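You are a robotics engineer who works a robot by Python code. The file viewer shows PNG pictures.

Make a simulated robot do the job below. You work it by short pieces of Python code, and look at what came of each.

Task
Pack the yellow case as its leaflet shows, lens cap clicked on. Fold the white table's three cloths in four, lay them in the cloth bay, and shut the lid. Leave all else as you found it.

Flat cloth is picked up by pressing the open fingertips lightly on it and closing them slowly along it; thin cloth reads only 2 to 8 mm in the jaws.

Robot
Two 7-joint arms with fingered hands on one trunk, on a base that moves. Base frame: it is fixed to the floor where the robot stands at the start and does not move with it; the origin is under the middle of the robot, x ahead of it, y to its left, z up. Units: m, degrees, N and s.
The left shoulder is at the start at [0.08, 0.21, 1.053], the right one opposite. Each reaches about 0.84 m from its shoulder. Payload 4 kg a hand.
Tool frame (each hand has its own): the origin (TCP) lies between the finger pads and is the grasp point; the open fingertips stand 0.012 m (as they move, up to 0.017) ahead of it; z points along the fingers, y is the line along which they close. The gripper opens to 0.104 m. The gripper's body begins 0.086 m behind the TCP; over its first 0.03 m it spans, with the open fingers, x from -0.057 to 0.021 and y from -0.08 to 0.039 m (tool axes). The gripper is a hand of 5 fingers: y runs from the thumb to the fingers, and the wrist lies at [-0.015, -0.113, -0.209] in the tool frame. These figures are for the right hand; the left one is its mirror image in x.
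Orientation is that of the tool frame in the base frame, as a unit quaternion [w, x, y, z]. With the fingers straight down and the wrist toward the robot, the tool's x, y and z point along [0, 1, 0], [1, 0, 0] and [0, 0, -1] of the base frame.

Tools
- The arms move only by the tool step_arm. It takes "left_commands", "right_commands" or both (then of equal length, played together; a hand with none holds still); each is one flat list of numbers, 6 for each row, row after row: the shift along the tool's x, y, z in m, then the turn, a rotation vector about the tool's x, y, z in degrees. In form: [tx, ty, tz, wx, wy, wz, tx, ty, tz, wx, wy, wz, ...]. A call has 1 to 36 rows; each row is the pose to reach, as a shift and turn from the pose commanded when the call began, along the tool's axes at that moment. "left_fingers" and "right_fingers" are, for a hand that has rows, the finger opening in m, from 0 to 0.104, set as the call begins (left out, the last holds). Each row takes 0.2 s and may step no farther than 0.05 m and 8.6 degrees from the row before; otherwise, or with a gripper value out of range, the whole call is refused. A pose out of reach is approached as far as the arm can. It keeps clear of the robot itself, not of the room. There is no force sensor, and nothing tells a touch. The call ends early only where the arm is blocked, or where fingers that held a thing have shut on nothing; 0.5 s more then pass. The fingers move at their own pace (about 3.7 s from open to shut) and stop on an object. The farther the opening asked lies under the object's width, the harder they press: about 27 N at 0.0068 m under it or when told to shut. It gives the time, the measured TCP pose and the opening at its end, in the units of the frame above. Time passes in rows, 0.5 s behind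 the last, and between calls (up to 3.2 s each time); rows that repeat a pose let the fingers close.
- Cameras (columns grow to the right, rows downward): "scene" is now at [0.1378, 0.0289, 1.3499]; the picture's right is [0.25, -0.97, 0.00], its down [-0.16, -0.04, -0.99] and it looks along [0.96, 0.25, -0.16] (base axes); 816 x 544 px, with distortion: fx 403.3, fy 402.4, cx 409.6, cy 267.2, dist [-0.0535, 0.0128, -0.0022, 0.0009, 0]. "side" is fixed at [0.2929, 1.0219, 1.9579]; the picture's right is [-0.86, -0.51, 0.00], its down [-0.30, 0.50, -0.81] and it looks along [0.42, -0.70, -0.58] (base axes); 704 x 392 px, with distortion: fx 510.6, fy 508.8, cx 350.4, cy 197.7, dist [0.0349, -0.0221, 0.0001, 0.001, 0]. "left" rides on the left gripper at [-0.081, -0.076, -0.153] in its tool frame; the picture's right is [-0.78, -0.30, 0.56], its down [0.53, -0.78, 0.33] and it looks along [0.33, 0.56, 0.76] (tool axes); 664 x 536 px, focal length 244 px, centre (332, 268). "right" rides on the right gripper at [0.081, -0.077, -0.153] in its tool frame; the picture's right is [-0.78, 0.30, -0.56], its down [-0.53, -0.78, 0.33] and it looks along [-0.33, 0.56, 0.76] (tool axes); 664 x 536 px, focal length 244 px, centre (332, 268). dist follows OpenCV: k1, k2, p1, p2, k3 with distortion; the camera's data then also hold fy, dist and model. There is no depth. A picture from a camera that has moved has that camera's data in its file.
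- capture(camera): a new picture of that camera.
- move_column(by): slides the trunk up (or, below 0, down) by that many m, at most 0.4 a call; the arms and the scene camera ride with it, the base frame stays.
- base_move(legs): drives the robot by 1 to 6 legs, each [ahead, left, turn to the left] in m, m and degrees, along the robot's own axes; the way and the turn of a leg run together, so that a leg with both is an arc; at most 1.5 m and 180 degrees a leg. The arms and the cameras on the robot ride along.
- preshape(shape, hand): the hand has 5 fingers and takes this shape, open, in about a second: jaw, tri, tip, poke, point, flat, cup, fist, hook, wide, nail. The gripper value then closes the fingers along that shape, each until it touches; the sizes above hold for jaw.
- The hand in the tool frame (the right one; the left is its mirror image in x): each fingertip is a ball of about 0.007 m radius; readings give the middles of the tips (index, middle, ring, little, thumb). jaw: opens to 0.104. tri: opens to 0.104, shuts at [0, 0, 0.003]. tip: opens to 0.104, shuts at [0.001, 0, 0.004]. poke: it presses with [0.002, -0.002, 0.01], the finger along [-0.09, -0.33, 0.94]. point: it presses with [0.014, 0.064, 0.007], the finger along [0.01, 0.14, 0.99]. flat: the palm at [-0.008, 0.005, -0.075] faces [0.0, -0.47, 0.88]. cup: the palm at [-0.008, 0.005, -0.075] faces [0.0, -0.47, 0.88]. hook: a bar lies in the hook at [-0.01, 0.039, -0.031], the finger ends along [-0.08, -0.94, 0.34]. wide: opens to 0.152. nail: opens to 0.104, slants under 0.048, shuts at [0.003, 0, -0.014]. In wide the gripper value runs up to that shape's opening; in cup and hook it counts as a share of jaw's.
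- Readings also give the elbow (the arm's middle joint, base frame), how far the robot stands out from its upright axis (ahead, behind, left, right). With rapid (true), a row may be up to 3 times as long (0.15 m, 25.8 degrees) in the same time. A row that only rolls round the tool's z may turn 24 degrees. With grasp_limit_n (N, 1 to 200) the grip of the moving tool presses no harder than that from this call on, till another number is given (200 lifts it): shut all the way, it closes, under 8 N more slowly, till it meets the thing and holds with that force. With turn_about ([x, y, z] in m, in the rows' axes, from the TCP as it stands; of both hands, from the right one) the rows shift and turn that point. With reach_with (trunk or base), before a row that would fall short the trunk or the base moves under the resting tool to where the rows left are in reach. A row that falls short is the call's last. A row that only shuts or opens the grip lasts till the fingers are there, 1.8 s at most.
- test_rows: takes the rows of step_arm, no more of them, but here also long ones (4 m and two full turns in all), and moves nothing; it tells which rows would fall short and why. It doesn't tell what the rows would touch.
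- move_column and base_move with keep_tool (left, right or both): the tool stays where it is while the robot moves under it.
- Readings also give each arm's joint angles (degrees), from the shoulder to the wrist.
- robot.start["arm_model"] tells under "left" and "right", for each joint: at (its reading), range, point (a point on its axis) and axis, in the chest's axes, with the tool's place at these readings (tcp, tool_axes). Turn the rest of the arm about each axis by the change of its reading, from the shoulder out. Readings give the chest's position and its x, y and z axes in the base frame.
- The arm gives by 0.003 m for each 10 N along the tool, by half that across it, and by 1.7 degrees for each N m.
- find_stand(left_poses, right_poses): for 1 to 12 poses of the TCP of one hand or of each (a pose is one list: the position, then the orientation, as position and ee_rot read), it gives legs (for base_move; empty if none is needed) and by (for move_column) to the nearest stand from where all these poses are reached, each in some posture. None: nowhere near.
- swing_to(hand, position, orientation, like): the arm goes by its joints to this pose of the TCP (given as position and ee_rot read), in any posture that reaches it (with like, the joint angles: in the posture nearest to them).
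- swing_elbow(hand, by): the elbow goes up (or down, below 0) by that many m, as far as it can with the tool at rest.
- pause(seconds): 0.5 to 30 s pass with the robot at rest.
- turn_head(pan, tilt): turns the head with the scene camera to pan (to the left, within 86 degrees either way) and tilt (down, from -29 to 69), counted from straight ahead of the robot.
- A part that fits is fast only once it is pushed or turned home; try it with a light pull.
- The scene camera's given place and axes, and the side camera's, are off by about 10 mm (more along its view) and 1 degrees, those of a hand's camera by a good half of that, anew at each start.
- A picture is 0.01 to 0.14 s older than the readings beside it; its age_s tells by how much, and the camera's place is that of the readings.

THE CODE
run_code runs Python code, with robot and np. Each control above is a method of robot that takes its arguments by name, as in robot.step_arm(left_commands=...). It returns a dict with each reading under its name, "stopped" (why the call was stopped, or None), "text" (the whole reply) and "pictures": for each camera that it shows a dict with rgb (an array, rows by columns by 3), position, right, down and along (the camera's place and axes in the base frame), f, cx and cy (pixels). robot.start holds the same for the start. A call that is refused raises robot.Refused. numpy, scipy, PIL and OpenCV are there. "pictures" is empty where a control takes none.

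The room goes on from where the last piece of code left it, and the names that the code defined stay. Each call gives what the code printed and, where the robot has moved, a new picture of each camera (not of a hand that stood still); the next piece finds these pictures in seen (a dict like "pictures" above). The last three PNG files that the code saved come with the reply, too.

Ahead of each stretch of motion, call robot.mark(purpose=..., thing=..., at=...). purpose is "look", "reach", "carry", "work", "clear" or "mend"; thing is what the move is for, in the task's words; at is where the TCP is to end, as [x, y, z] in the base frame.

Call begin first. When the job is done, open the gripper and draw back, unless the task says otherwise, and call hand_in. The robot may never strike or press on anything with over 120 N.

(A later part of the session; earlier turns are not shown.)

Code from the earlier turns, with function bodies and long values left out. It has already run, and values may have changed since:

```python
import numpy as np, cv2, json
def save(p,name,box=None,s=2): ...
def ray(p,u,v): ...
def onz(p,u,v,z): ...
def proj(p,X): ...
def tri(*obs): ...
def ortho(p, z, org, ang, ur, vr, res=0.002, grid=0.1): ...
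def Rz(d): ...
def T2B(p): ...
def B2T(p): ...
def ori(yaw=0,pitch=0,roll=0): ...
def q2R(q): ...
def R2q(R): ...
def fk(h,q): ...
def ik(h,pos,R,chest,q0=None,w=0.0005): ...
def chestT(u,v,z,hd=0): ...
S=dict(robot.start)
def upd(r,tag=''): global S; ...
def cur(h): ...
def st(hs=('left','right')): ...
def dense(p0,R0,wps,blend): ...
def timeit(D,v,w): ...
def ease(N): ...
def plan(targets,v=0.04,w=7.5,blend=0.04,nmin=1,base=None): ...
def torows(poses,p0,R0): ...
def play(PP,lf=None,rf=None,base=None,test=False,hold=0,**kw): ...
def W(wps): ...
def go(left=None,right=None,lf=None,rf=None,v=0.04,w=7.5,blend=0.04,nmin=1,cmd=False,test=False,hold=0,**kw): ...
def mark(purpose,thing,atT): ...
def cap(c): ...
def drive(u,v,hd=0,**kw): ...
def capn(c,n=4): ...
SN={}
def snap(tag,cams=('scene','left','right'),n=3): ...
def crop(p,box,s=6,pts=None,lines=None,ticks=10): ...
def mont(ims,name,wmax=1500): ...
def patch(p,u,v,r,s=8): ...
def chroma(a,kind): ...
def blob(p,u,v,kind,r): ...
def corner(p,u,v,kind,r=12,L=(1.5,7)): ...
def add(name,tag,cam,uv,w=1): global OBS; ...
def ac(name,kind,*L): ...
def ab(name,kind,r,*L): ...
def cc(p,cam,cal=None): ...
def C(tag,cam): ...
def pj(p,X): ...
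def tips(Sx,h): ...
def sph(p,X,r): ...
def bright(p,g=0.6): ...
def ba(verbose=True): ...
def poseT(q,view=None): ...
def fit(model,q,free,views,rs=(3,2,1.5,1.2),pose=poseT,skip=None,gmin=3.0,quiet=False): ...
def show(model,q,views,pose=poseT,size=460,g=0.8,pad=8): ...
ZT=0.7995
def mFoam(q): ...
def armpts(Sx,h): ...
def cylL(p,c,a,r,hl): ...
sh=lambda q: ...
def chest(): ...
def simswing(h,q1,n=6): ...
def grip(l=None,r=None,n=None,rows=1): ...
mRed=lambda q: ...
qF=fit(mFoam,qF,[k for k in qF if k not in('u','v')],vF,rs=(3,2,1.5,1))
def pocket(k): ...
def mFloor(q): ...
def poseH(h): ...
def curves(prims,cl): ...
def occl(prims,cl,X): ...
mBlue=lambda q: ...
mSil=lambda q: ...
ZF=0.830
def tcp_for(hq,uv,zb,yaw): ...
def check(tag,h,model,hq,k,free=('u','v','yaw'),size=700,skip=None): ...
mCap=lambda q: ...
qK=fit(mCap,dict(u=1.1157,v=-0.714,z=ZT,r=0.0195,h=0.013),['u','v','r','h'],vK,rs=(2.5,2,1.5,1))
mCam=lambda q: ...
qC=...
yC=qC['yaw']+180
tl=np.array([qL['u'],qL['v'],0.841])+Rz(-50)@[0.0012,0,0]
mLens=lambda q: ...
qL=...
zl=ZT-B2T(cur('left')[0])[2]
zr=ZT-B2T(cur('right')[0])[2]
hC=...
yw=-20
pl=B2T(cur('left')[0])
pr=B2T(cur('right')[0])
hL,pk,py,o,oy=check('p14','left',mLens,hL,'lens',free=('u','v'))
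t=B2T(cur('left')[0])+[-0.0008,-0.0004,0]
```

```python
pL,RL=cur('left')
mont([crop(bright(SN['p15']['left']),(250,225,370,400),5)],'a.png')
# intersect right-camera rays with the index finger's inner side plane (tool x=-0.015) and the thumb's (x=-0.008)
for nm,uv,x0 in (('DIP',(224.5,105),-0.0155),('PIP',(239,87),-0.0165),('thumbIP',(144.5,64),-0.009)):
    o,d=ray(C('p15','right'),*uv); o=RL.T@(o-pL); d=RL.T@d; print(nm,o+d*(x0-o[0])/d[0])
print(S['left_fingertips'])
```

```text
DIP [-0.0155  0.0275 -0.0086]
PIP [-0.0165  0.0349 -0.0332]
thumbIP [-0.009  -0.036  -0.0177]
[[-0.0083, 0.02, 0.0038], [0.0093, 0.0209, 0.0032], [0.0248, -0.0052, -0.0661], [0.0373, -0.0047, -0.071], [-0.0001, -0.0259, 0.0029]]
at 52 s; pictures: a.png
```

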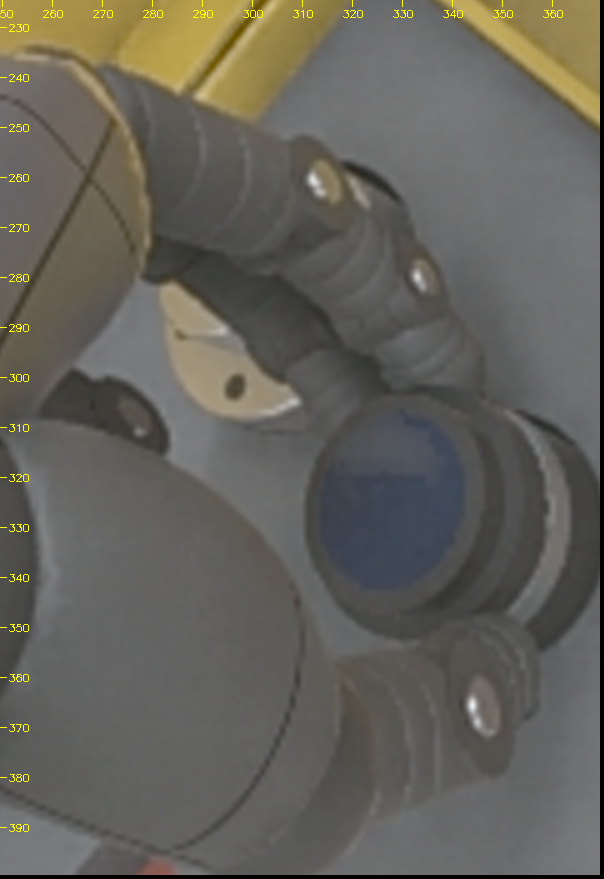

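```python
mark('clear','lens',(0.94,0.024,0.895))
grip(l=0.044)
yw=qF['yaw']-hC['yaw']; t=tcp_for(hC,pocket('cam'),ZF+0.012,yw)
mark('carry','white camera',t-[0,0,0.032])
pl=B2T(cur('left')[0]); pr=B2T(cur('right')[0])
a=dict(left=[(pl+[0,0,0.045],ori(-20),0.03),((0.76,0.31,0.915),ori(-10))],right=[((0.92,-0.15,0.912),ori(22),0.016),(t+[-0.002,0,0.033],ori(yw)),(t,ori(yw),0.015)])
r=go(**a,blend=0.025)
snap('p16'); st()
hC,pk,py,o,oy=check('p16','right',mCam,hC,'cam')
```

```text
left gap 0.0435 [[-0.0092, 0.0284, 0.0034], [0.0089, 0.0298, 0.0037], [-0.001, -0.03, 0.0032]] [0.9409 0.0234 0.8527]
left off target by [ 0.0011  0.0002 -0.0013]
t 57.8 base T [ 0.3732 -0.0642] 0.6 chest z 1.2022 head [-0.1, 38.0]
left [0.7611 0.3102 0.9137] y [ 0.984 -0.177 -0.004] z [-0.004 -0.    -1.   ] gap 0.0435 tri q [103.4, 45.9, -80.1, 115.1, 57.9, -77.7, -11.0] elb [0.381 0.351 0.991]
right [0.9408 0.1475 0.8809] y [ 1.     0.025 -0.   ] z [-0.    -0.003 -1.   ] gap 0.0246 tri q [-36.7, 62.1, -31.6, 37.8, -3.1, -74.1, 57.6] elb [ 0.668 -0.123  1.047]
in hand {'u': -0.0003, 'v': -0.0008, 'z': np.float64(-0.0386), 'yaw': -0.9016, 'rx': 0, 'ry': 0} 
object [0.9404 0.1465 0.8423] yaw 0.54 pocket [0.9407 0.1462 0.83  ] yaw 0.04 shift mm [ 0.3 -0.3]
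at 58 s; pictures: scene, right, left, side, a.png
```

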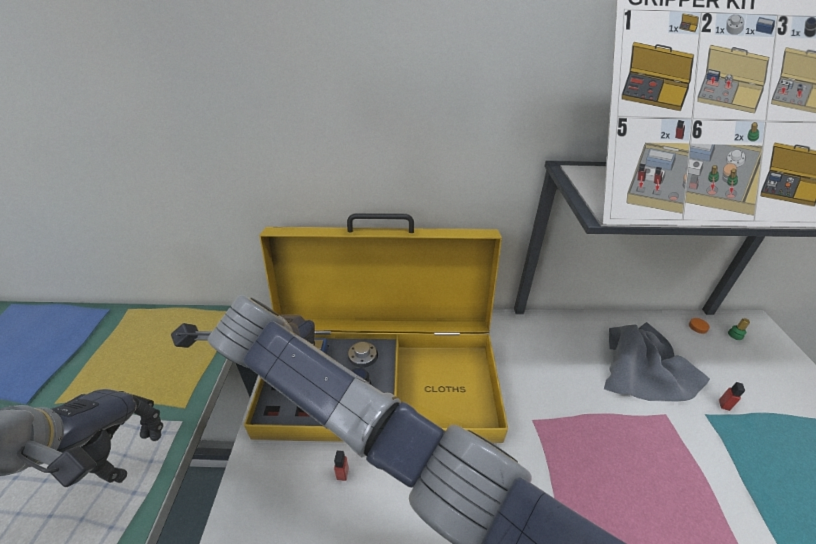

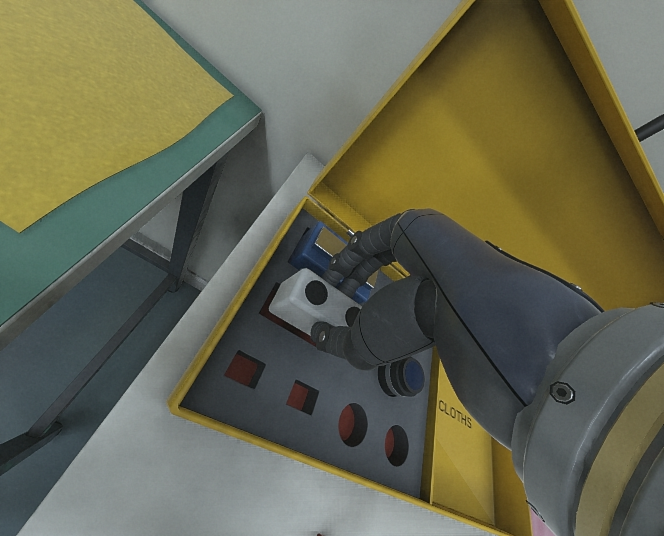

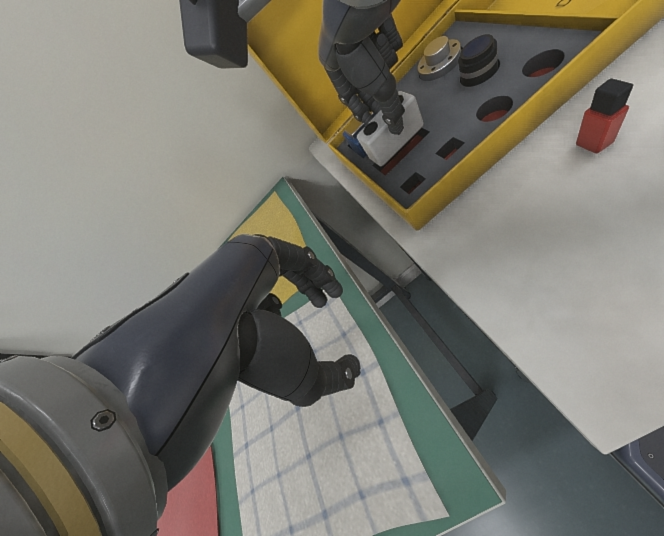

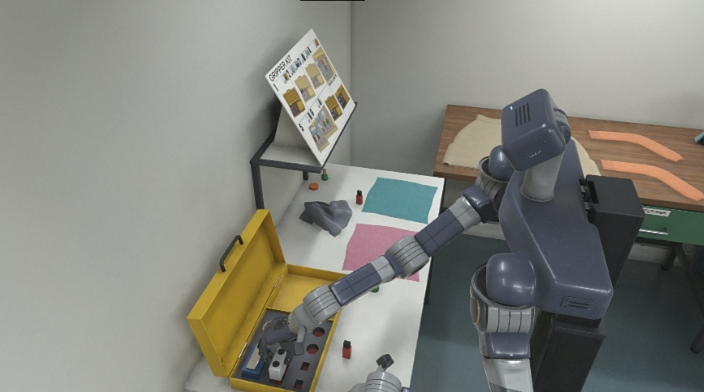

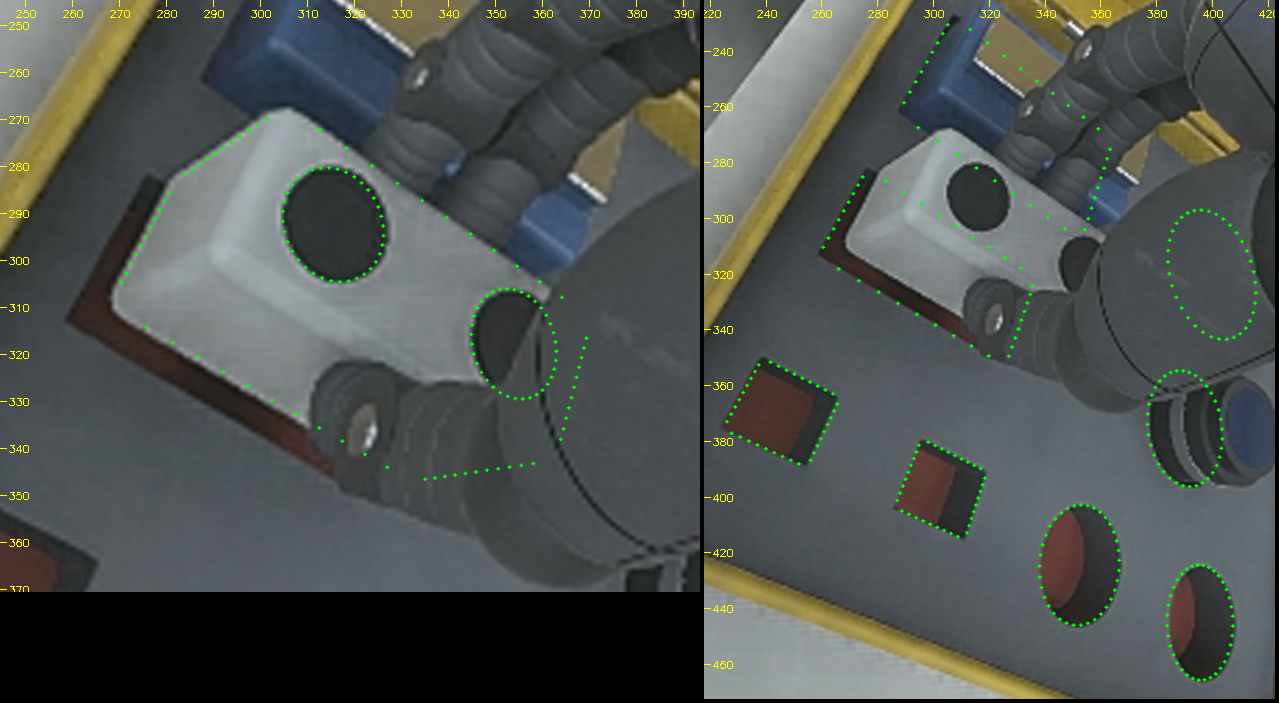

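```python
t=B2T(cur('right')[0])+[0.0003,-0.0003,0]
r=go(right=[((t[0],t[1],0.872),ori(1.0)),((t[0],t[1],0.849),ori(1.0))],v=0.008,blend=0.003)
st(['right']); snap('p17',('right','left'))
mont(show(mCam,hC,[('p17','right')],poseH('right'),size=600,pad=25)+[crop(bright(SN['p17']['left']),(320,70,470,210),4.3)],'a.png')
mRed=lambda q:[('box',0,0,0,q['h'],q['a'],q['b'],0.001),('box',q['o'],q['o2'],q['h']-0.002,q['h2'],q['a2'],q['b2'],0.001)]
vRL=[('p16','left'),('p10','left'),('p12','right'),('p7','scene'),('p1','left'),('p2','side'),('p2','left')]
vRR=[('p2','left'),('p2','right'),('p3','right'),('p4','right'),('p2','scene'),('p7','scene'),('p6','right')]
def multi(model,q,free,views,key,vals,rs=(3,2,1.2)):
    best=None
    for x in vals:
        r=fit(model,dict(q,**{key:x}),free,views,rs=rs)
    return r
q0=dict(u=0.7922,v=0.0399,z=ZT,yaw=0,h=0.04,a=0.015,b=0.021,h2=0.06,a2=0.012,b2=0.018,o=0,o2=0)
qRL=multi(mRed,q0,['u','v','yaw','h','h2'],vRL,'yaw',(-40,-15,15,40))
qRR=multi(mRed,dict(q0,u=0.915,v=-0.6515),['u','v','yaw','h','h2'],vRR,'yaw',(-120,-100,-80))
mont([crop(bright(C(*v)),(*(pj(C(*v),T2B([0.7922,0.04,0.83]))[0]-45),*(pj(C(*v),T2B([0.7922,0.04,0.83]))[0]+45)),4) for v in vRL[:4]]+[crop(bright(C(*v)),(*(pj(C(*v),T2B([0.915,-0.6515,0.83]))[0]-45),*(pj(C(*v),T2B([0.915,-0.6515,0.83]))[0]+45)),4) for v in vRR[:4]],'b.png')
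```

```text
t 59.4 base T [ 0.3732 -0.0642] 0.6 chest z 1.2022 head [-0.1, 38.0]
right [0.9409 0.1473 0.8494] y [1.    0.017 0.001] z [ 0.001  0.006 -1.   ] gap 0.0246 tri q [-37.3, 60.4, -31.7, 34.3, -4.0, -69.5, 60.0] elb [ 0.662 -0.124  1.039]
{'u': 0.7918, 'v': 0.0391, 'z': 0.7995, 'yaw': -36.13, 'h': 0.0398, 'a': 0.015, 'b': 0.021, 'h2': 0.0586, 'a2': 0.012, 'b2': 0.018, 'o': 0, 'o2': 0} n [73, 68, 59, 64, 46, 84, 74] mad 0.44
{'u': 0.7917, 'v': 0.0391, 'z': 0.7995, 'yaw': -35.94, 'h': 0.0402, 'a': 0.015, 'b': 0.021, 'h2': 0.0595, 'a2': 0.012, 'b2': 0.018, 'o': 0, 'o2': 0} n [70, 64, 60, 64, 45, 79, 73] mad 0.45
{'u': 0.793, 'v': 0.041, 'z': 0.7995, 'yaw': 23.45, 'h': 0.0387, 'a': 0.015, 'b': 0.021, 'h2': 0.0586, 'a2': 0.012, 'b2': 0.018, 'o': 0, 'o2': 0} n [53, 46, 46, 84, 57, 77, 81] mad 0.45
{'u': 0.7911, 'v': 0.0409, 'z': 0.7995, 'yaw': 61.32, 'h': 0.0396, 'a': 0.015, 'b': 0.021, 'h2': 0.0598, 'a2': 0.012, 'b2': 0.018, 'o': 0, 'o2': 0} n [46, 79, 67, 66, 65, 91, 66] mad 0.46
{'u': 0.9155, 'v': -0.6517, 'z': 0.7995, 'yaw': -109.3, 'h': 0.0403, 'a': 0.015, 'b': 0.021, 'h2': 0.0593, 'a2': 0.012, 'b2': 0.018, 'o': 0, 'o2': 0} n [91, 92, 88, 87, 111, 92, 92] mad 0.26
{'u': 0.9155, 'v': -0.6517, 'z': 0.7995, 'yaw': -109.23, 'h': 0.0403, 'a': 0.015, 'b': 0.021, 'h2': 0.0593, 'a2': 0.012, 'b2': 0.018, 'o': 0, 'o2': 0} n [91, 92, 89, 92, 111, 92, 93] mad 0.25
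{'u': 0.9155, 'v': -0.6518, 'z': 0.7995, 'yaw': -105.46, 'h': 0.0391, 'a': 0.015, 'b': 0.021, 'h2': 0.0595, 'a2': 0.012, 'b2': 0.018, 'o': 0, 'o2': 0} n [75, 88, 79, 63, 107, 91, 80] mad 0.29
at 59 s; pictures: scene, right, side, a.png, b.png
```

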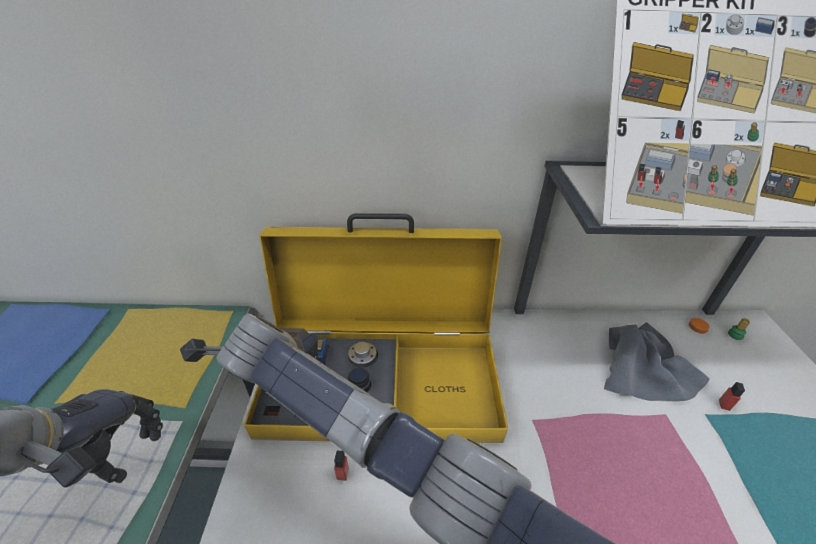

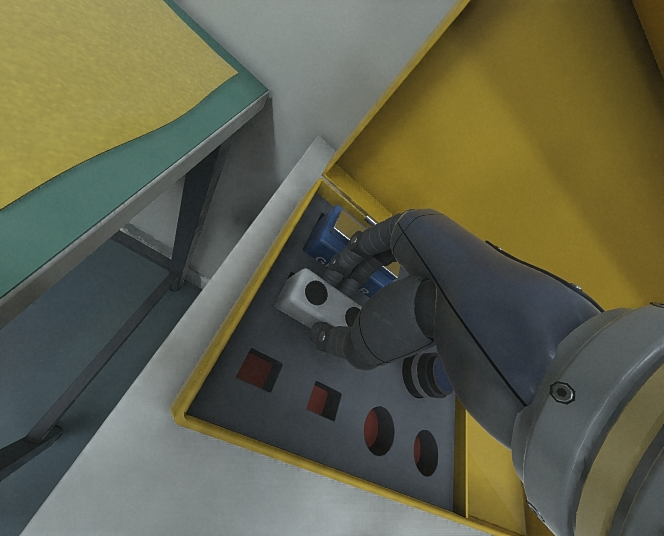

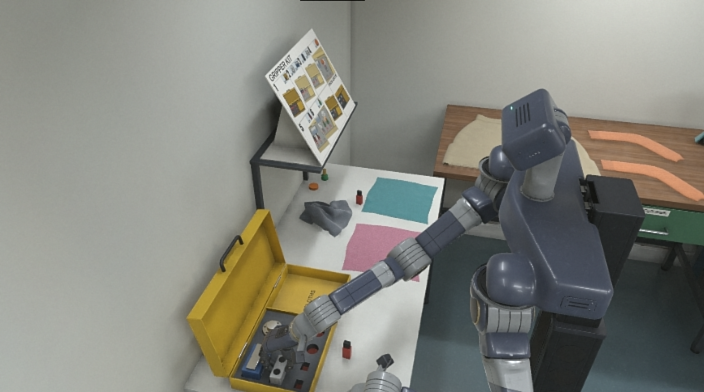

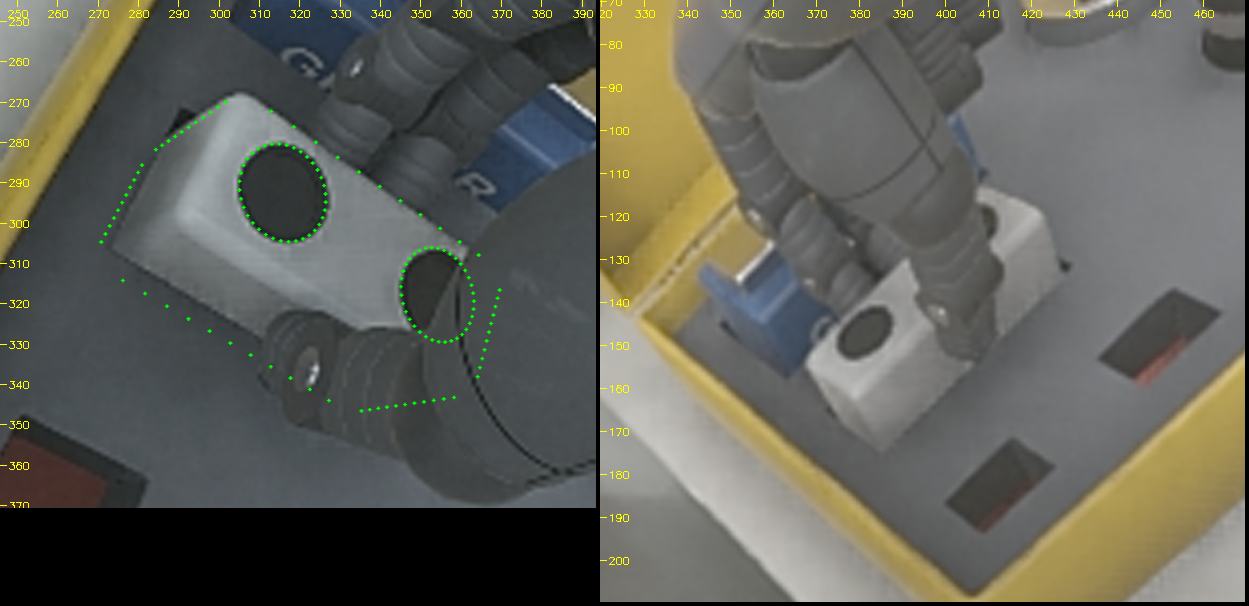

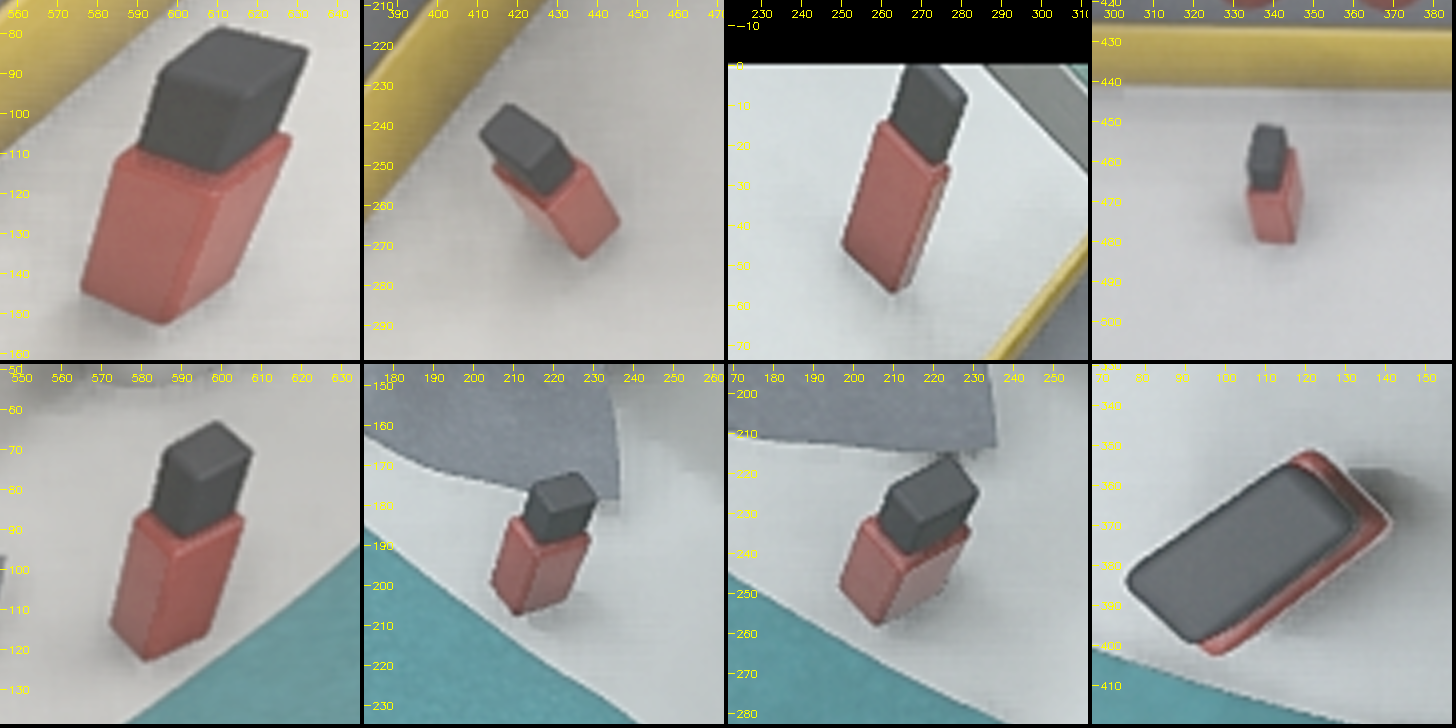

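```python
qRR=fit(mRed,dict(qRR,yaw=-109),['u','v','yaw','h','h2','a','b','a2','b2','o','o2'],vRR,rs=(2,1.5,1.2,1))
qRL=fit(mRed,dict(qRR,u=0.792,v=0.040,yaw=-98),['u','v','yaw'],vRL,rs=(3,2,1.5,1))
mGr=lambda q:[('cyl',0,0,0,q['h0'],q['r0'],0.001),('cyl',0,0,q['h1'],q['h'],q['r'],0.001),('cyl',0,0,q['h']-0.002,q['h2'],q['r2'],0.0005)]
vGL=[('p12','right'),('p13','right'),('p7','right'),('p12','left'),('p13','left'),('p7','scene'),('p2','scene'),('p1','left')]
qGL=fit(mGr,dict(u=0.7675,v=-0.2214,z=ZT,h0=0.008,r0=0.0145,h1=0.012,h=0.02,r=0.0125,h2=0.047,r2=0.007),['u','v','h0','r0','h1','h','r','h2','r2'],vGL,rs=(3,2,1.5,1))
vGR=[('p2','right'),('p3','right'),('p2','scene'),('p7','scene'),('p2','side'),('p12','left')]
qGR=fit(mGr,dict(qGL,u=1.0956,v=-0.7867),['u','v'],vGR,rs=(3,2,1.5,1))
mont(show(mRed,qRL,vRL[:2],size=360)+show(mRed,qRR,vRR[:2],size=360)+show(mGr,qGL,vGL[:4],size=360)+show(mGr,qGR,vGR[:3],size=360),'a.png')
qn0=np.array([20,35,-22,95,15,-80,10.])
for su,sv,cz in ((0.45,-0.22,1.15),(0.42,-0.30,1.2)):
  ch=chestT(su,sv,cz); print(su,sv,cz)
  for h,p,R in (('right',(1.117,-0.714,0.81),ori(-25)),('right',(1.096,-0.787,0.84),ori(-35)),('right',(0.9155,-0.652,0.85),ori(-19)),('right',(0.939,0.025,0.88),ori(45)),('right',(0.883,0.117,0.89),ori(90)),('right',(0.881,0.06,0.88),ori(45)),('left',(0.792,0.04,0.855),ori(-98)),('left',(0.792,0.04,0.855),ori(-8)),('left',(0.883,0.17,0.865),ori(0))):
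    print(h,p,*ik(h,T2B(p),R,ch,qn0)[:2])
```

```text
{'u': 0.9155, 'v': -0.6517, 'z': 0.7995, 'yaw': -109.38, 'h': 0.0404, 'a': 0.0155, 'b': 0.0205, 'h2': 0.06, 'a2': 0.0117, 'b2': 0.0171, 'o': 0.0001, 'o2': -0.0003} n [92, 92, 88, 122, 110, 92, 95] mad 0.21
{'u': 0.7914, 'v': 0.0397, 'z': 0.7995, 'yaw': -94.41, 'h': 0.0404, 'a': 0.0155, 'b': 0.0205, 'h2': 0.06, 'a2': 0.0117, 'b2': 0.0171, 'o': 0.0001, 'o2': -0.0003} n [93, 94, 71, 101, 100, 96, 98] mad 0.29
{'u': 0.7683, 'v': -0.2221, 'z': 0.7995, 'h0': 0.0142, 'r0': 0.0144, 'h1': 0.0183, 'h': 0.0186, 'r': 0.0144, 'h2': 0.0471, 'r2': 0.0079} n [131, 127, 136, 121, 119, 155, 140, 152] mad 0.38
{'u': 1.0915, 'v': -0.7859, 'z': 0.7995, 'h0': 0.0142, 'r0': 0.0144, 'h1': 0.0183, 'h': 0.0186, 'r': 0.0144, 'h2': 0.0471, 'r2': 0.0079} n [148, 142, 154, 155, 159, 161] mad 0.28
0.45 -0.22 1.15
right (1.117, -0.714, 0.81) [ 33.  59. -18.  37.  13. -57.   3.] 0.0
right (1.096, -0.787, 0.84) [ 38.  64. -18.  32.  11. -58.   8.] 0.0
right (0.9155, -0.652, 0.85) [ 44.  25. -11. 101.  13. -89. -10.] 0.0
right (0.939, 0.025, 0.88) [-32.  58. -33.  58.  19. -73.  15.] 0.0
right (0.883, 0.117, 0.89) [-45.  72. -19.  27.  41. -68. -39.] 0.0
right (0.881, 0.06, 0.88) [-38.  56. -35.  62.  15. -76.  24.] 0.0
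left (0.792, 0.04, 0.855) [  74.   40.  -62.  102.   80. -115.  -78.] 0.0
left (0.792, 0.04, 0.855) [ 33.  -4.  -5. 135.  21. -99. -27.] 0.0
left (0.883, 0.17, 0.865) [ 48.  22. -10. 108.  25. -98. -26.] 0.0
0.42 -0.3 1.2
right (1.117, -0.714, 0.81) [ 24.  57. -21.  31.   8. -50.  15.] 0.0
right (1.096, -0.787, 0.84) [ 30.  59. -20.  32.   6. -55.  19.] 0.0
right (0.9155, -0.652, 0.85) [ 34.  17. -16. 100.   4. -79.   2.] 0.0
right (0.939, 0.025, 0.88) [-47.  73. -24.  13.  17. -49.  10.] 0.0
right (0.883, 0.117, 0.89) [-53.  78.  -1.   2.  29. -44. -49.] 0.0316
right (0.881, 0.06, 0.88) [-52.  70. -28.  19.  14. -52.  21.] 0.0
left (0.792, 0.04, 0.855) [  71.   42.  -56.   82.   73. -115.  -98.] 0.0
left (0.792, 0.04, 0.855) [ 43.   2.  -2. 117.  27. -93. -41.] 0.0
left (0.883, 0.17, 0.865) [ 52.  29. -10.  87.  29. -86. -37.] 0.0
at 59 s; pictures: a.png
```

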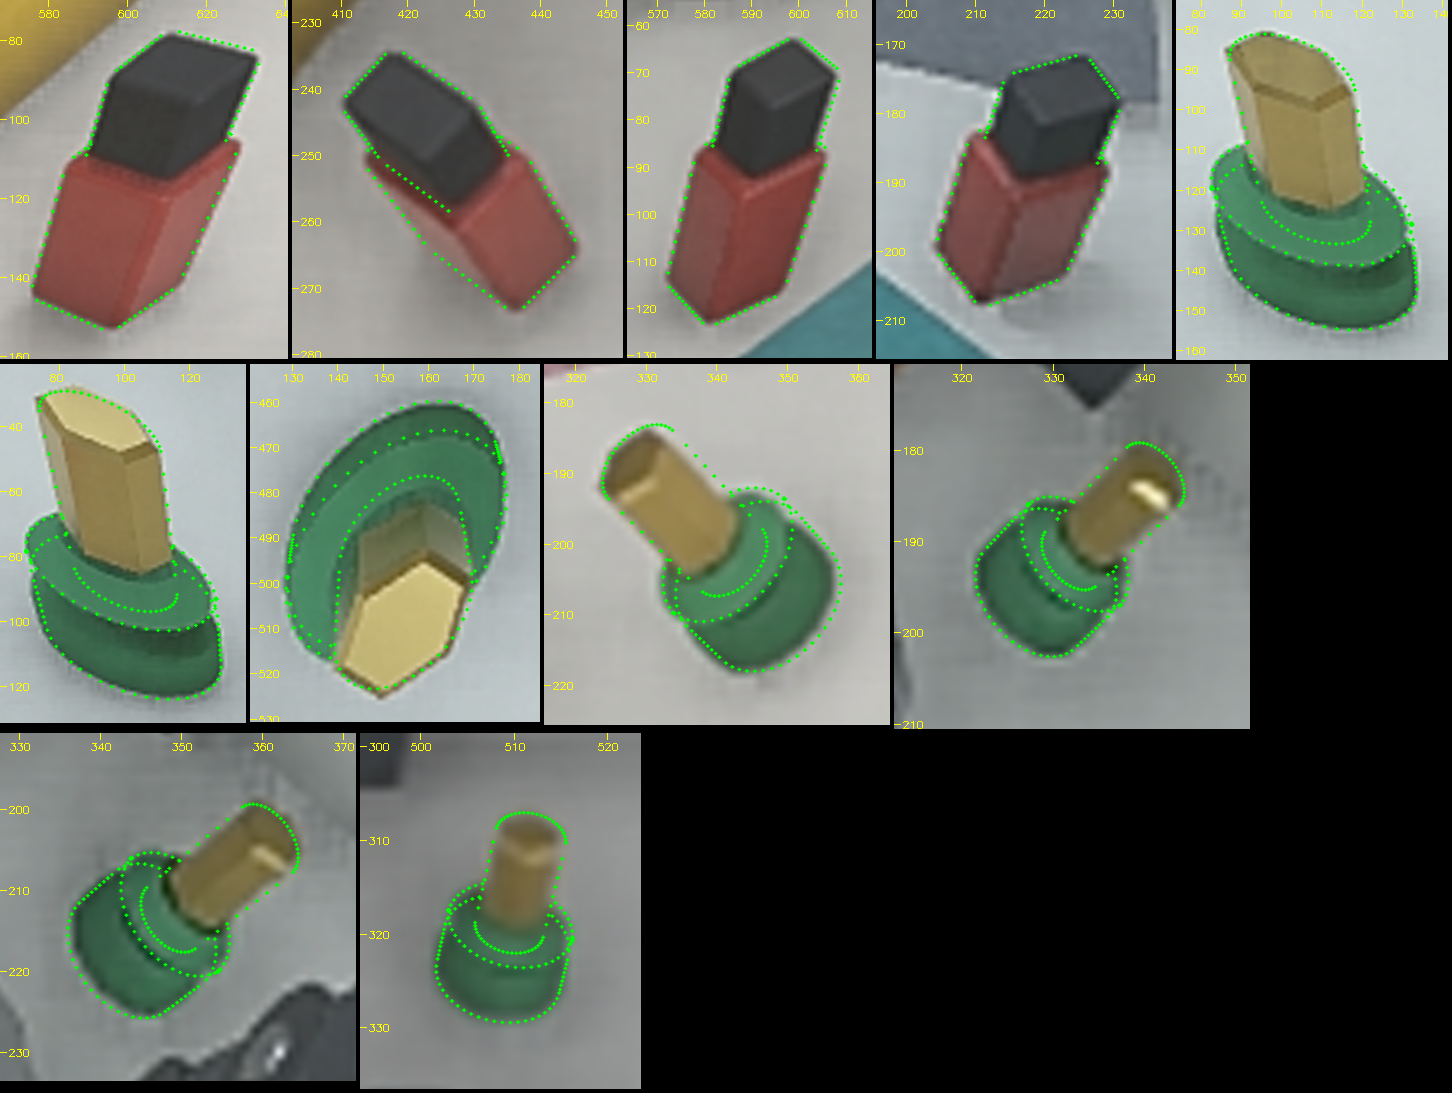

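```python
mark('clear','white camera',(0.94,0.147,0.895))
grip(r=0.037)
pr=B2T(cur('right')[0])
mark('reach','red finger (left hand) and lens cap (right hand)',(qRL['u'],qRL['v'],0.885))
yR=qRL['yaw']
a=dict(right=[(pr+[0,0,0.05],ori(1),0.03),((0.90,-0.12,0.90),ori(0)),((0.88,-0.42,0.895),ori(-20))],
       left=[((0.765,0.27,0.915),ori(-25),0.012),((qRL['u'],qRL['v'],0.91),ori(yR)),((qRL['u'],qRL['v'],0.888),ori(yR),0.02)])
r=go(**a,test=True,blend=0.03)
if 'every row is in reach' in r['text']:
    r=go(**a,rf=0.052,lf=0.028,blend=0.03); st(); snap('p18')
    q2=fit(mRed,qRL,['u','v','yaw'],[('p18','left')],rs=(3,2,1.5))
    mont(show(mRed,q2,[('p18','left')],pad=30,size=700)+[crop(SN['p18']['scene'],(255,325,405,435),5)],'a.png')
```

```text
right gap 0.0372 [[0.0085, 0.0265, 0.0035], [-0.0089, 0.025, 0.0031], [-0.0001, -0.0274, 0.0035]] [0.9397 0.1474 0.8496]
18 rows; every row is in reach
left fingertips at the last pose, as now bent (base frame): [[0.746, 0.236, 0.885], [0.762, 0.239, 0.885], [0.77, 0.278, 0.944], [0.781, 0.281, 0.951], [0.741, 0.295, 0.886]]
right fingertips at the last pose, as now bent (base frame): [[0.994, -0.141, 0.891], [0.992, -0.159, 0.892], [0.96, -0.173, 0.952], [0.958, -0.184, 0.958], [0.941, -0.147, 0.892]]
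left off target by [ 0.0007 -0.0005  0.0013]
right off target by [0.0048 0.0007 0.0004]
t 65.7 base T [ 0.3732 -0.0642] 0.6 chest z 1.203 head [-0.1, 38.0]
left [0.7921 0.0392 0.8893] y [-0.077 -0.997  0.006] z [-0.001 -0.006 -1.   ] gap 0.0294 tri q [49.0, 55.2, -79.7, 95.0, 86.1, -79.5, -55.5] elb [0.595 0.348 1.029]
right [ 0.8848 -0.4193  0.8954] y [ 0.941 -0.338  0.002] z [ 0.    -0.004 -1.   ] gap 0.0522 tri q [33.9, 24.0, -14.8, 101.0, 4.6, -86.9, 3.3] elb [ 0.541 -0.333  0.921]
{'u': 0.7916, 'v': 0.0407, 'z': 0.7995, 'yaw': -95.51, 'h': 0.0404, 'a': 0.0155, 'b': 0.0205, 'h2': 0.06, 'a2': 0.0117, 'b2': 0.0171, 'o': 0.0001, 'o2': -0.0003} n [89] mad 0.2
at 66 s; pictures: scene, right, left, side, a.png
```

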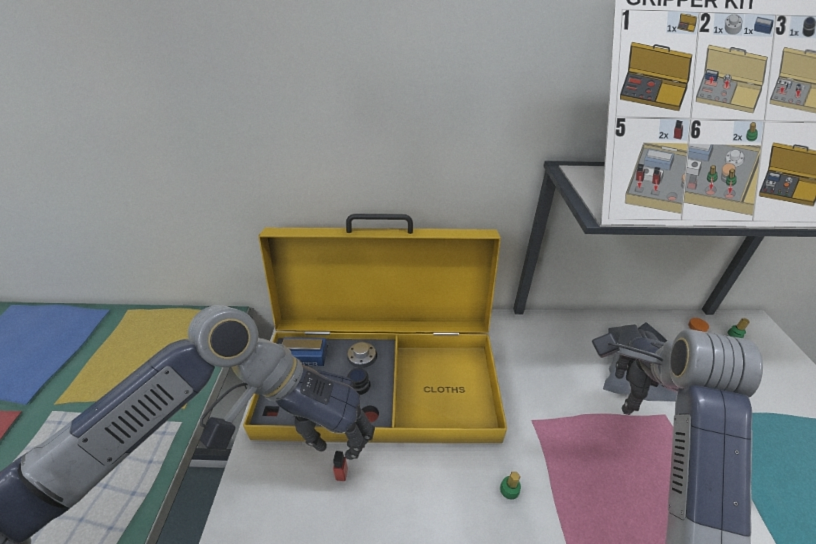

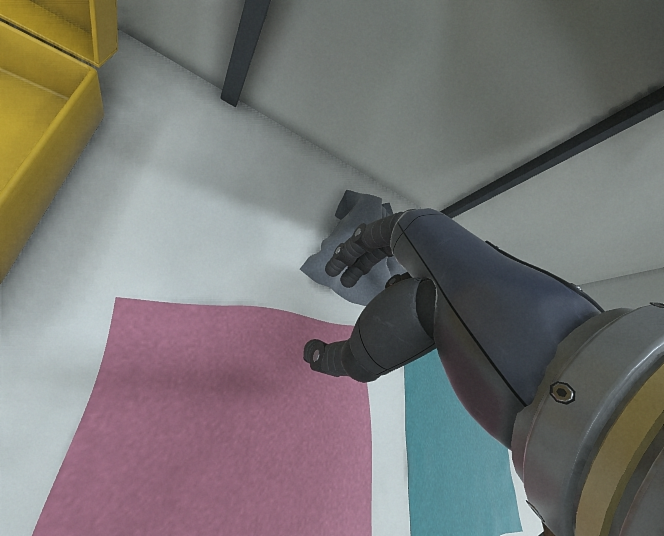

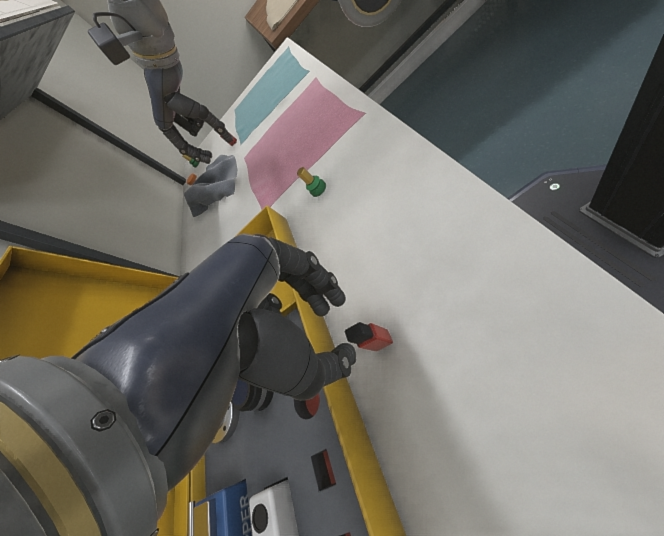

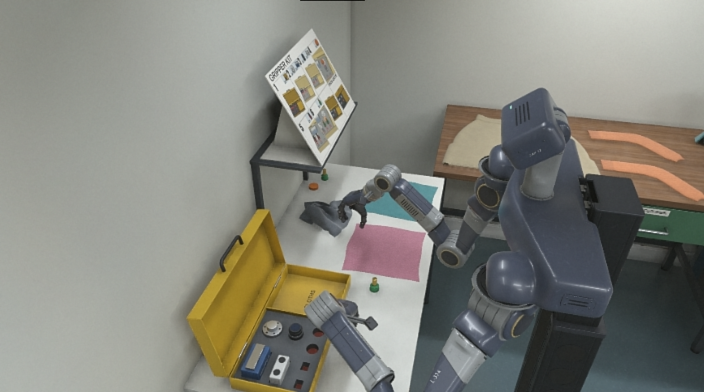

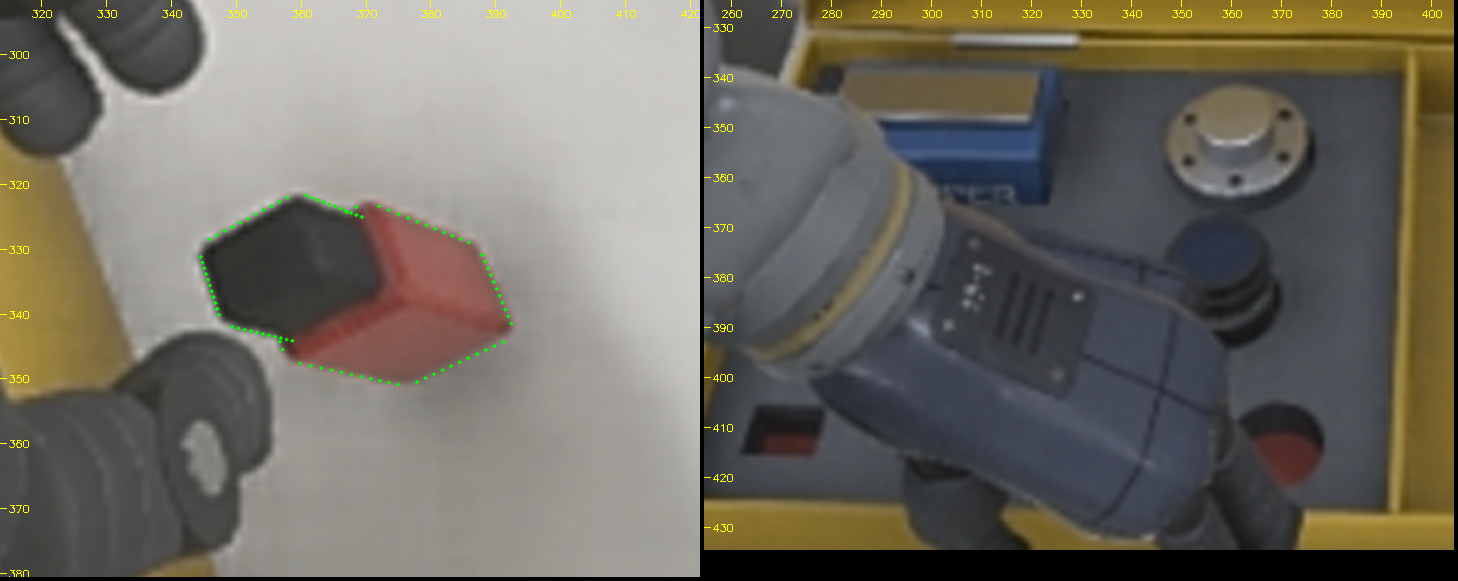

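```python
r=robot.capture(camera='right'); print([k for k in r]); upd(r); st()
def cap(c):
    r=robot.capture(camera=c); upd(r); return r['pictures'][c]
qRL=q2
mark('reach','red finger',(qRL['u'],qRL['v'],0.8535))
tl=np.array([qRL['u'],qRL['v'],0.8535])+Rz(qRL['yaw'])@[0.0005,0,0]
r=go(left=[(tl,ori(qRL['yaw']))],v=0.018)
grip(l=0,n=8); snap('p19',('left','scene'))
zl=ZT-B2T(cur('left')[0])[2]
hR=fit(mRed,dict(qRL,u=-0.0005,v=0,z=zl,yaw=0,rx=0,ry=0),['u','v','yaw'],[('p19','left')],pose=poseH('left'),rs=(3,2,1.5,1))
mont(show(mRed,hR,[('p19','left'),('p19','scene')],poseH('left'),size=600,pad=25),'a.png')
```

```text
['stopped', 'text', 'taken', 'pictures']
t 65.7 base T [ 0.3732 -0.0642] 0.6 chest z 1.203 head [-0.1, 38.0]
left [0.7921 0.0392 0.8893] y [-0.077 -0.997  0.006] z [-0.001 -0.006 -1.   ] gap 0.0294 tri q [49.0, 55.2, -79.7, 95.0, 86.1, -79.5, -55.5] elb [0.595 0.348 1.029]
right [ 0.8848 -0.4193  0.8954] y [ 0.941 -0.338  0.002] z [ 0.    -0.004 -1.   ] gap 0.0522 tri q [33.9, 24.0, -14.8, 101.0, 4.6, -86.9, 3.3] elb [ 0.541 -0.333  0.921]
left gap 0.0093 [[-0.0094, 0.0086, 0.0041], [0.0091, 0.0109, 0.0039], [0.0003, -0.014, 0.0019]] [0.7916 0.0404 0.8533]
{'u': -0.0025, 'v': 0.0002, 'z': np.float64(-0.0538), 'yaw': -3.94, 'h': 0.0404, 'a': 0.0155, 'b': 0.0205, 'h2': 0.06, 'a2': 0.0117, 'b2': 0.0171, 'o': 0.0001, 'o2': -0.0003, 'rx': 0, 'ry': 0} n [74] mad 0.2
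at 68 s; pictures: scene, left, side, a.png
```

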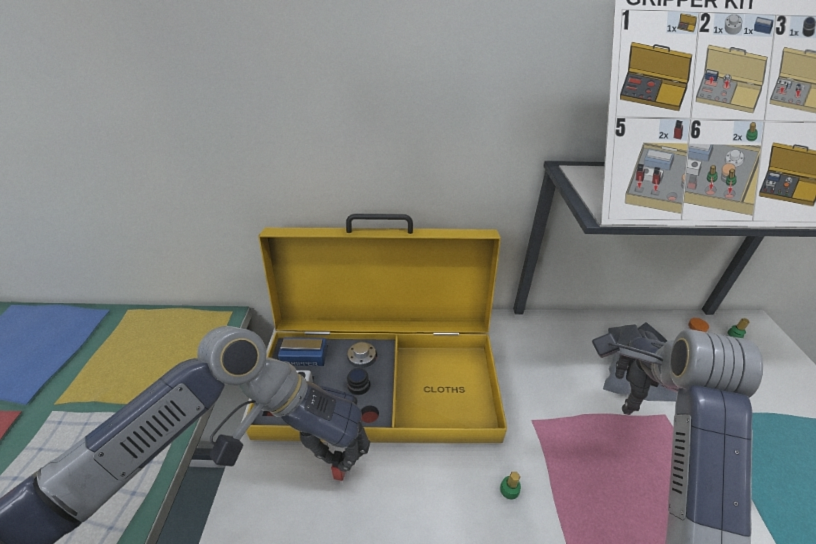

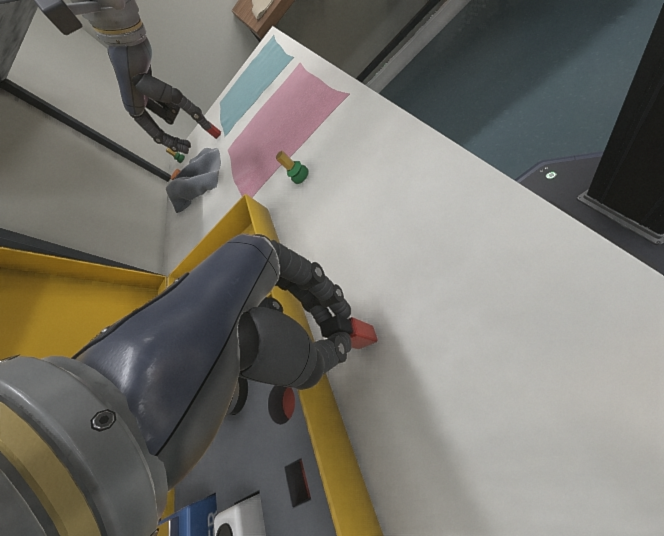

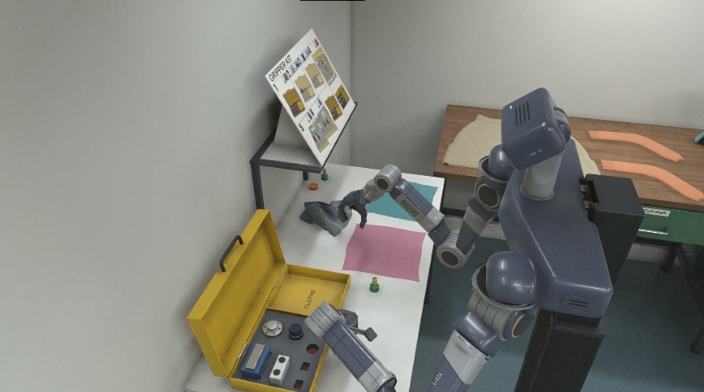

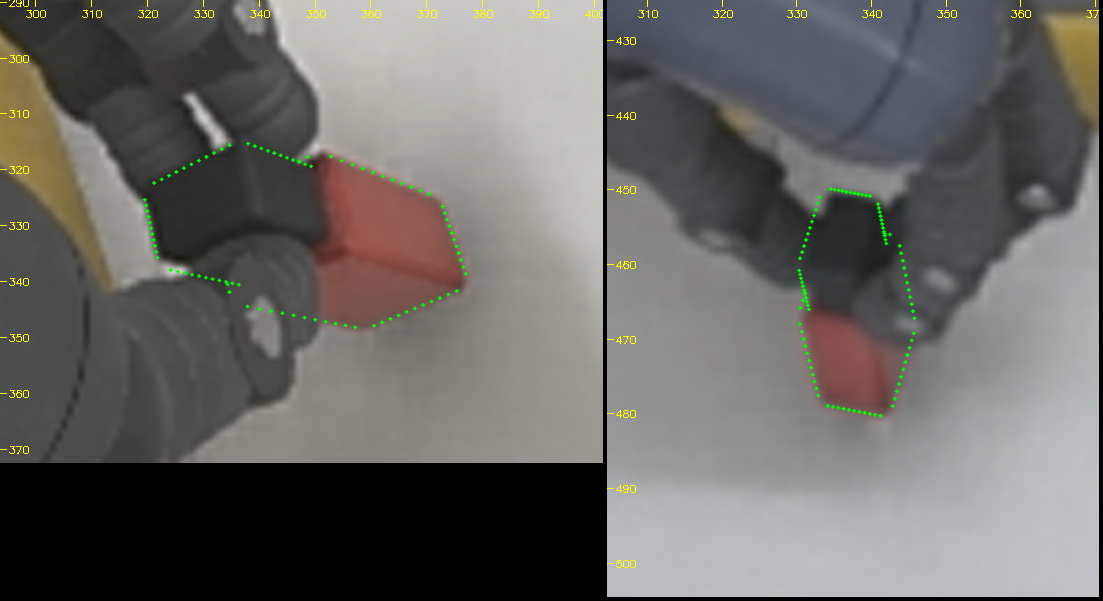

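```python
pl=B2T(cur('left')[0])
mark('carry','red finger',(0.80,0.19,0.92))
r=go(left=[(pl+[0,0,0.05],ori(qRL['yaw']),0.025),((0.80,0.19,0.92),ori(-10))],blend=0.02)
st(['right'])
mark('reach','lens cap',(0.97,-0.555,0.895))
r=drive(0.46,-0.205,keep_tool='left'); st(); snap('p20')
qK2=fit(mCap,qK,['u','v'],[('p20','scene')],rs=(3,2,1.5))
hR2=fit(mRed,hR,['u','v','z','yaw','rx','ry'],[('p20','left'),('p20','scene')],pose=poseH('left'),rs=(3,2,1.5,1))
mont(show(mRed,hR,[('p20','left'),('p20','scene')],poseH('left'),size=600,pad=25),'a.png')
```

```text
t 72.0 base T [ 0.3732 -0.0642] 0.6 chest z 1.2027 head [-0.1, 38.0]
right [ 0.8847 -0.4192  0.8955] y [ 0.941 -0.338  0.002] z [ 0.    -0.004 -1.   ] gap 0.0522 tri q [33.9, 24.0, -14.8, 100.9, 4.6, -86.9, 3.3] elb [ 0.541 -0.333  0.921]
t 78.8 base T [ 0.4644 -0.2011] -0.4 chest z 1.2025 head [-0.1, 38.0]
left [0.8015 0.1923 0.9204] y [ 0.984 -0.18  -0.004] z [-0.004  0.002 -1.   ] gap 0.0087 tri q [106.9, 27.3, -61.1, 118.5, 52.8, -97.2, -29.7] elb [0.489 0.129 0.931]
right [ 0.9664 -0.5644  0.8956] y [ 0.936 -0.352  0.002] z [-0.    -0.004 -1.   ] gap 0.0522 tri q [34.0, 24.1, -14.8, 100.9, 4.7, -87.0, 3.2] elb [ 0.625 -0.472  0.921]
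{'u': 1.118, 'v': -0.7125, 'z': 0.7995, 'r': 0.0195, 'h': 0.0115} n [42] mad 0.12
{'u': -0.0025, 'v': 0.0032, 'z': -0.0544, 'yaw': -3.63, 'h': 0.0404, 'a': 0.0155, 'b': 0.0205, 'h2': 0.06, 'a2': 0.0117, 'b2': 0.0171, 'o': 0.0001, 'o2': -0.0003, 'rx': 1.77, 'ry': 0.97} n [77, 77] mad 0.16
at 79 s; pictures: scene, right, left, side, a.png
```

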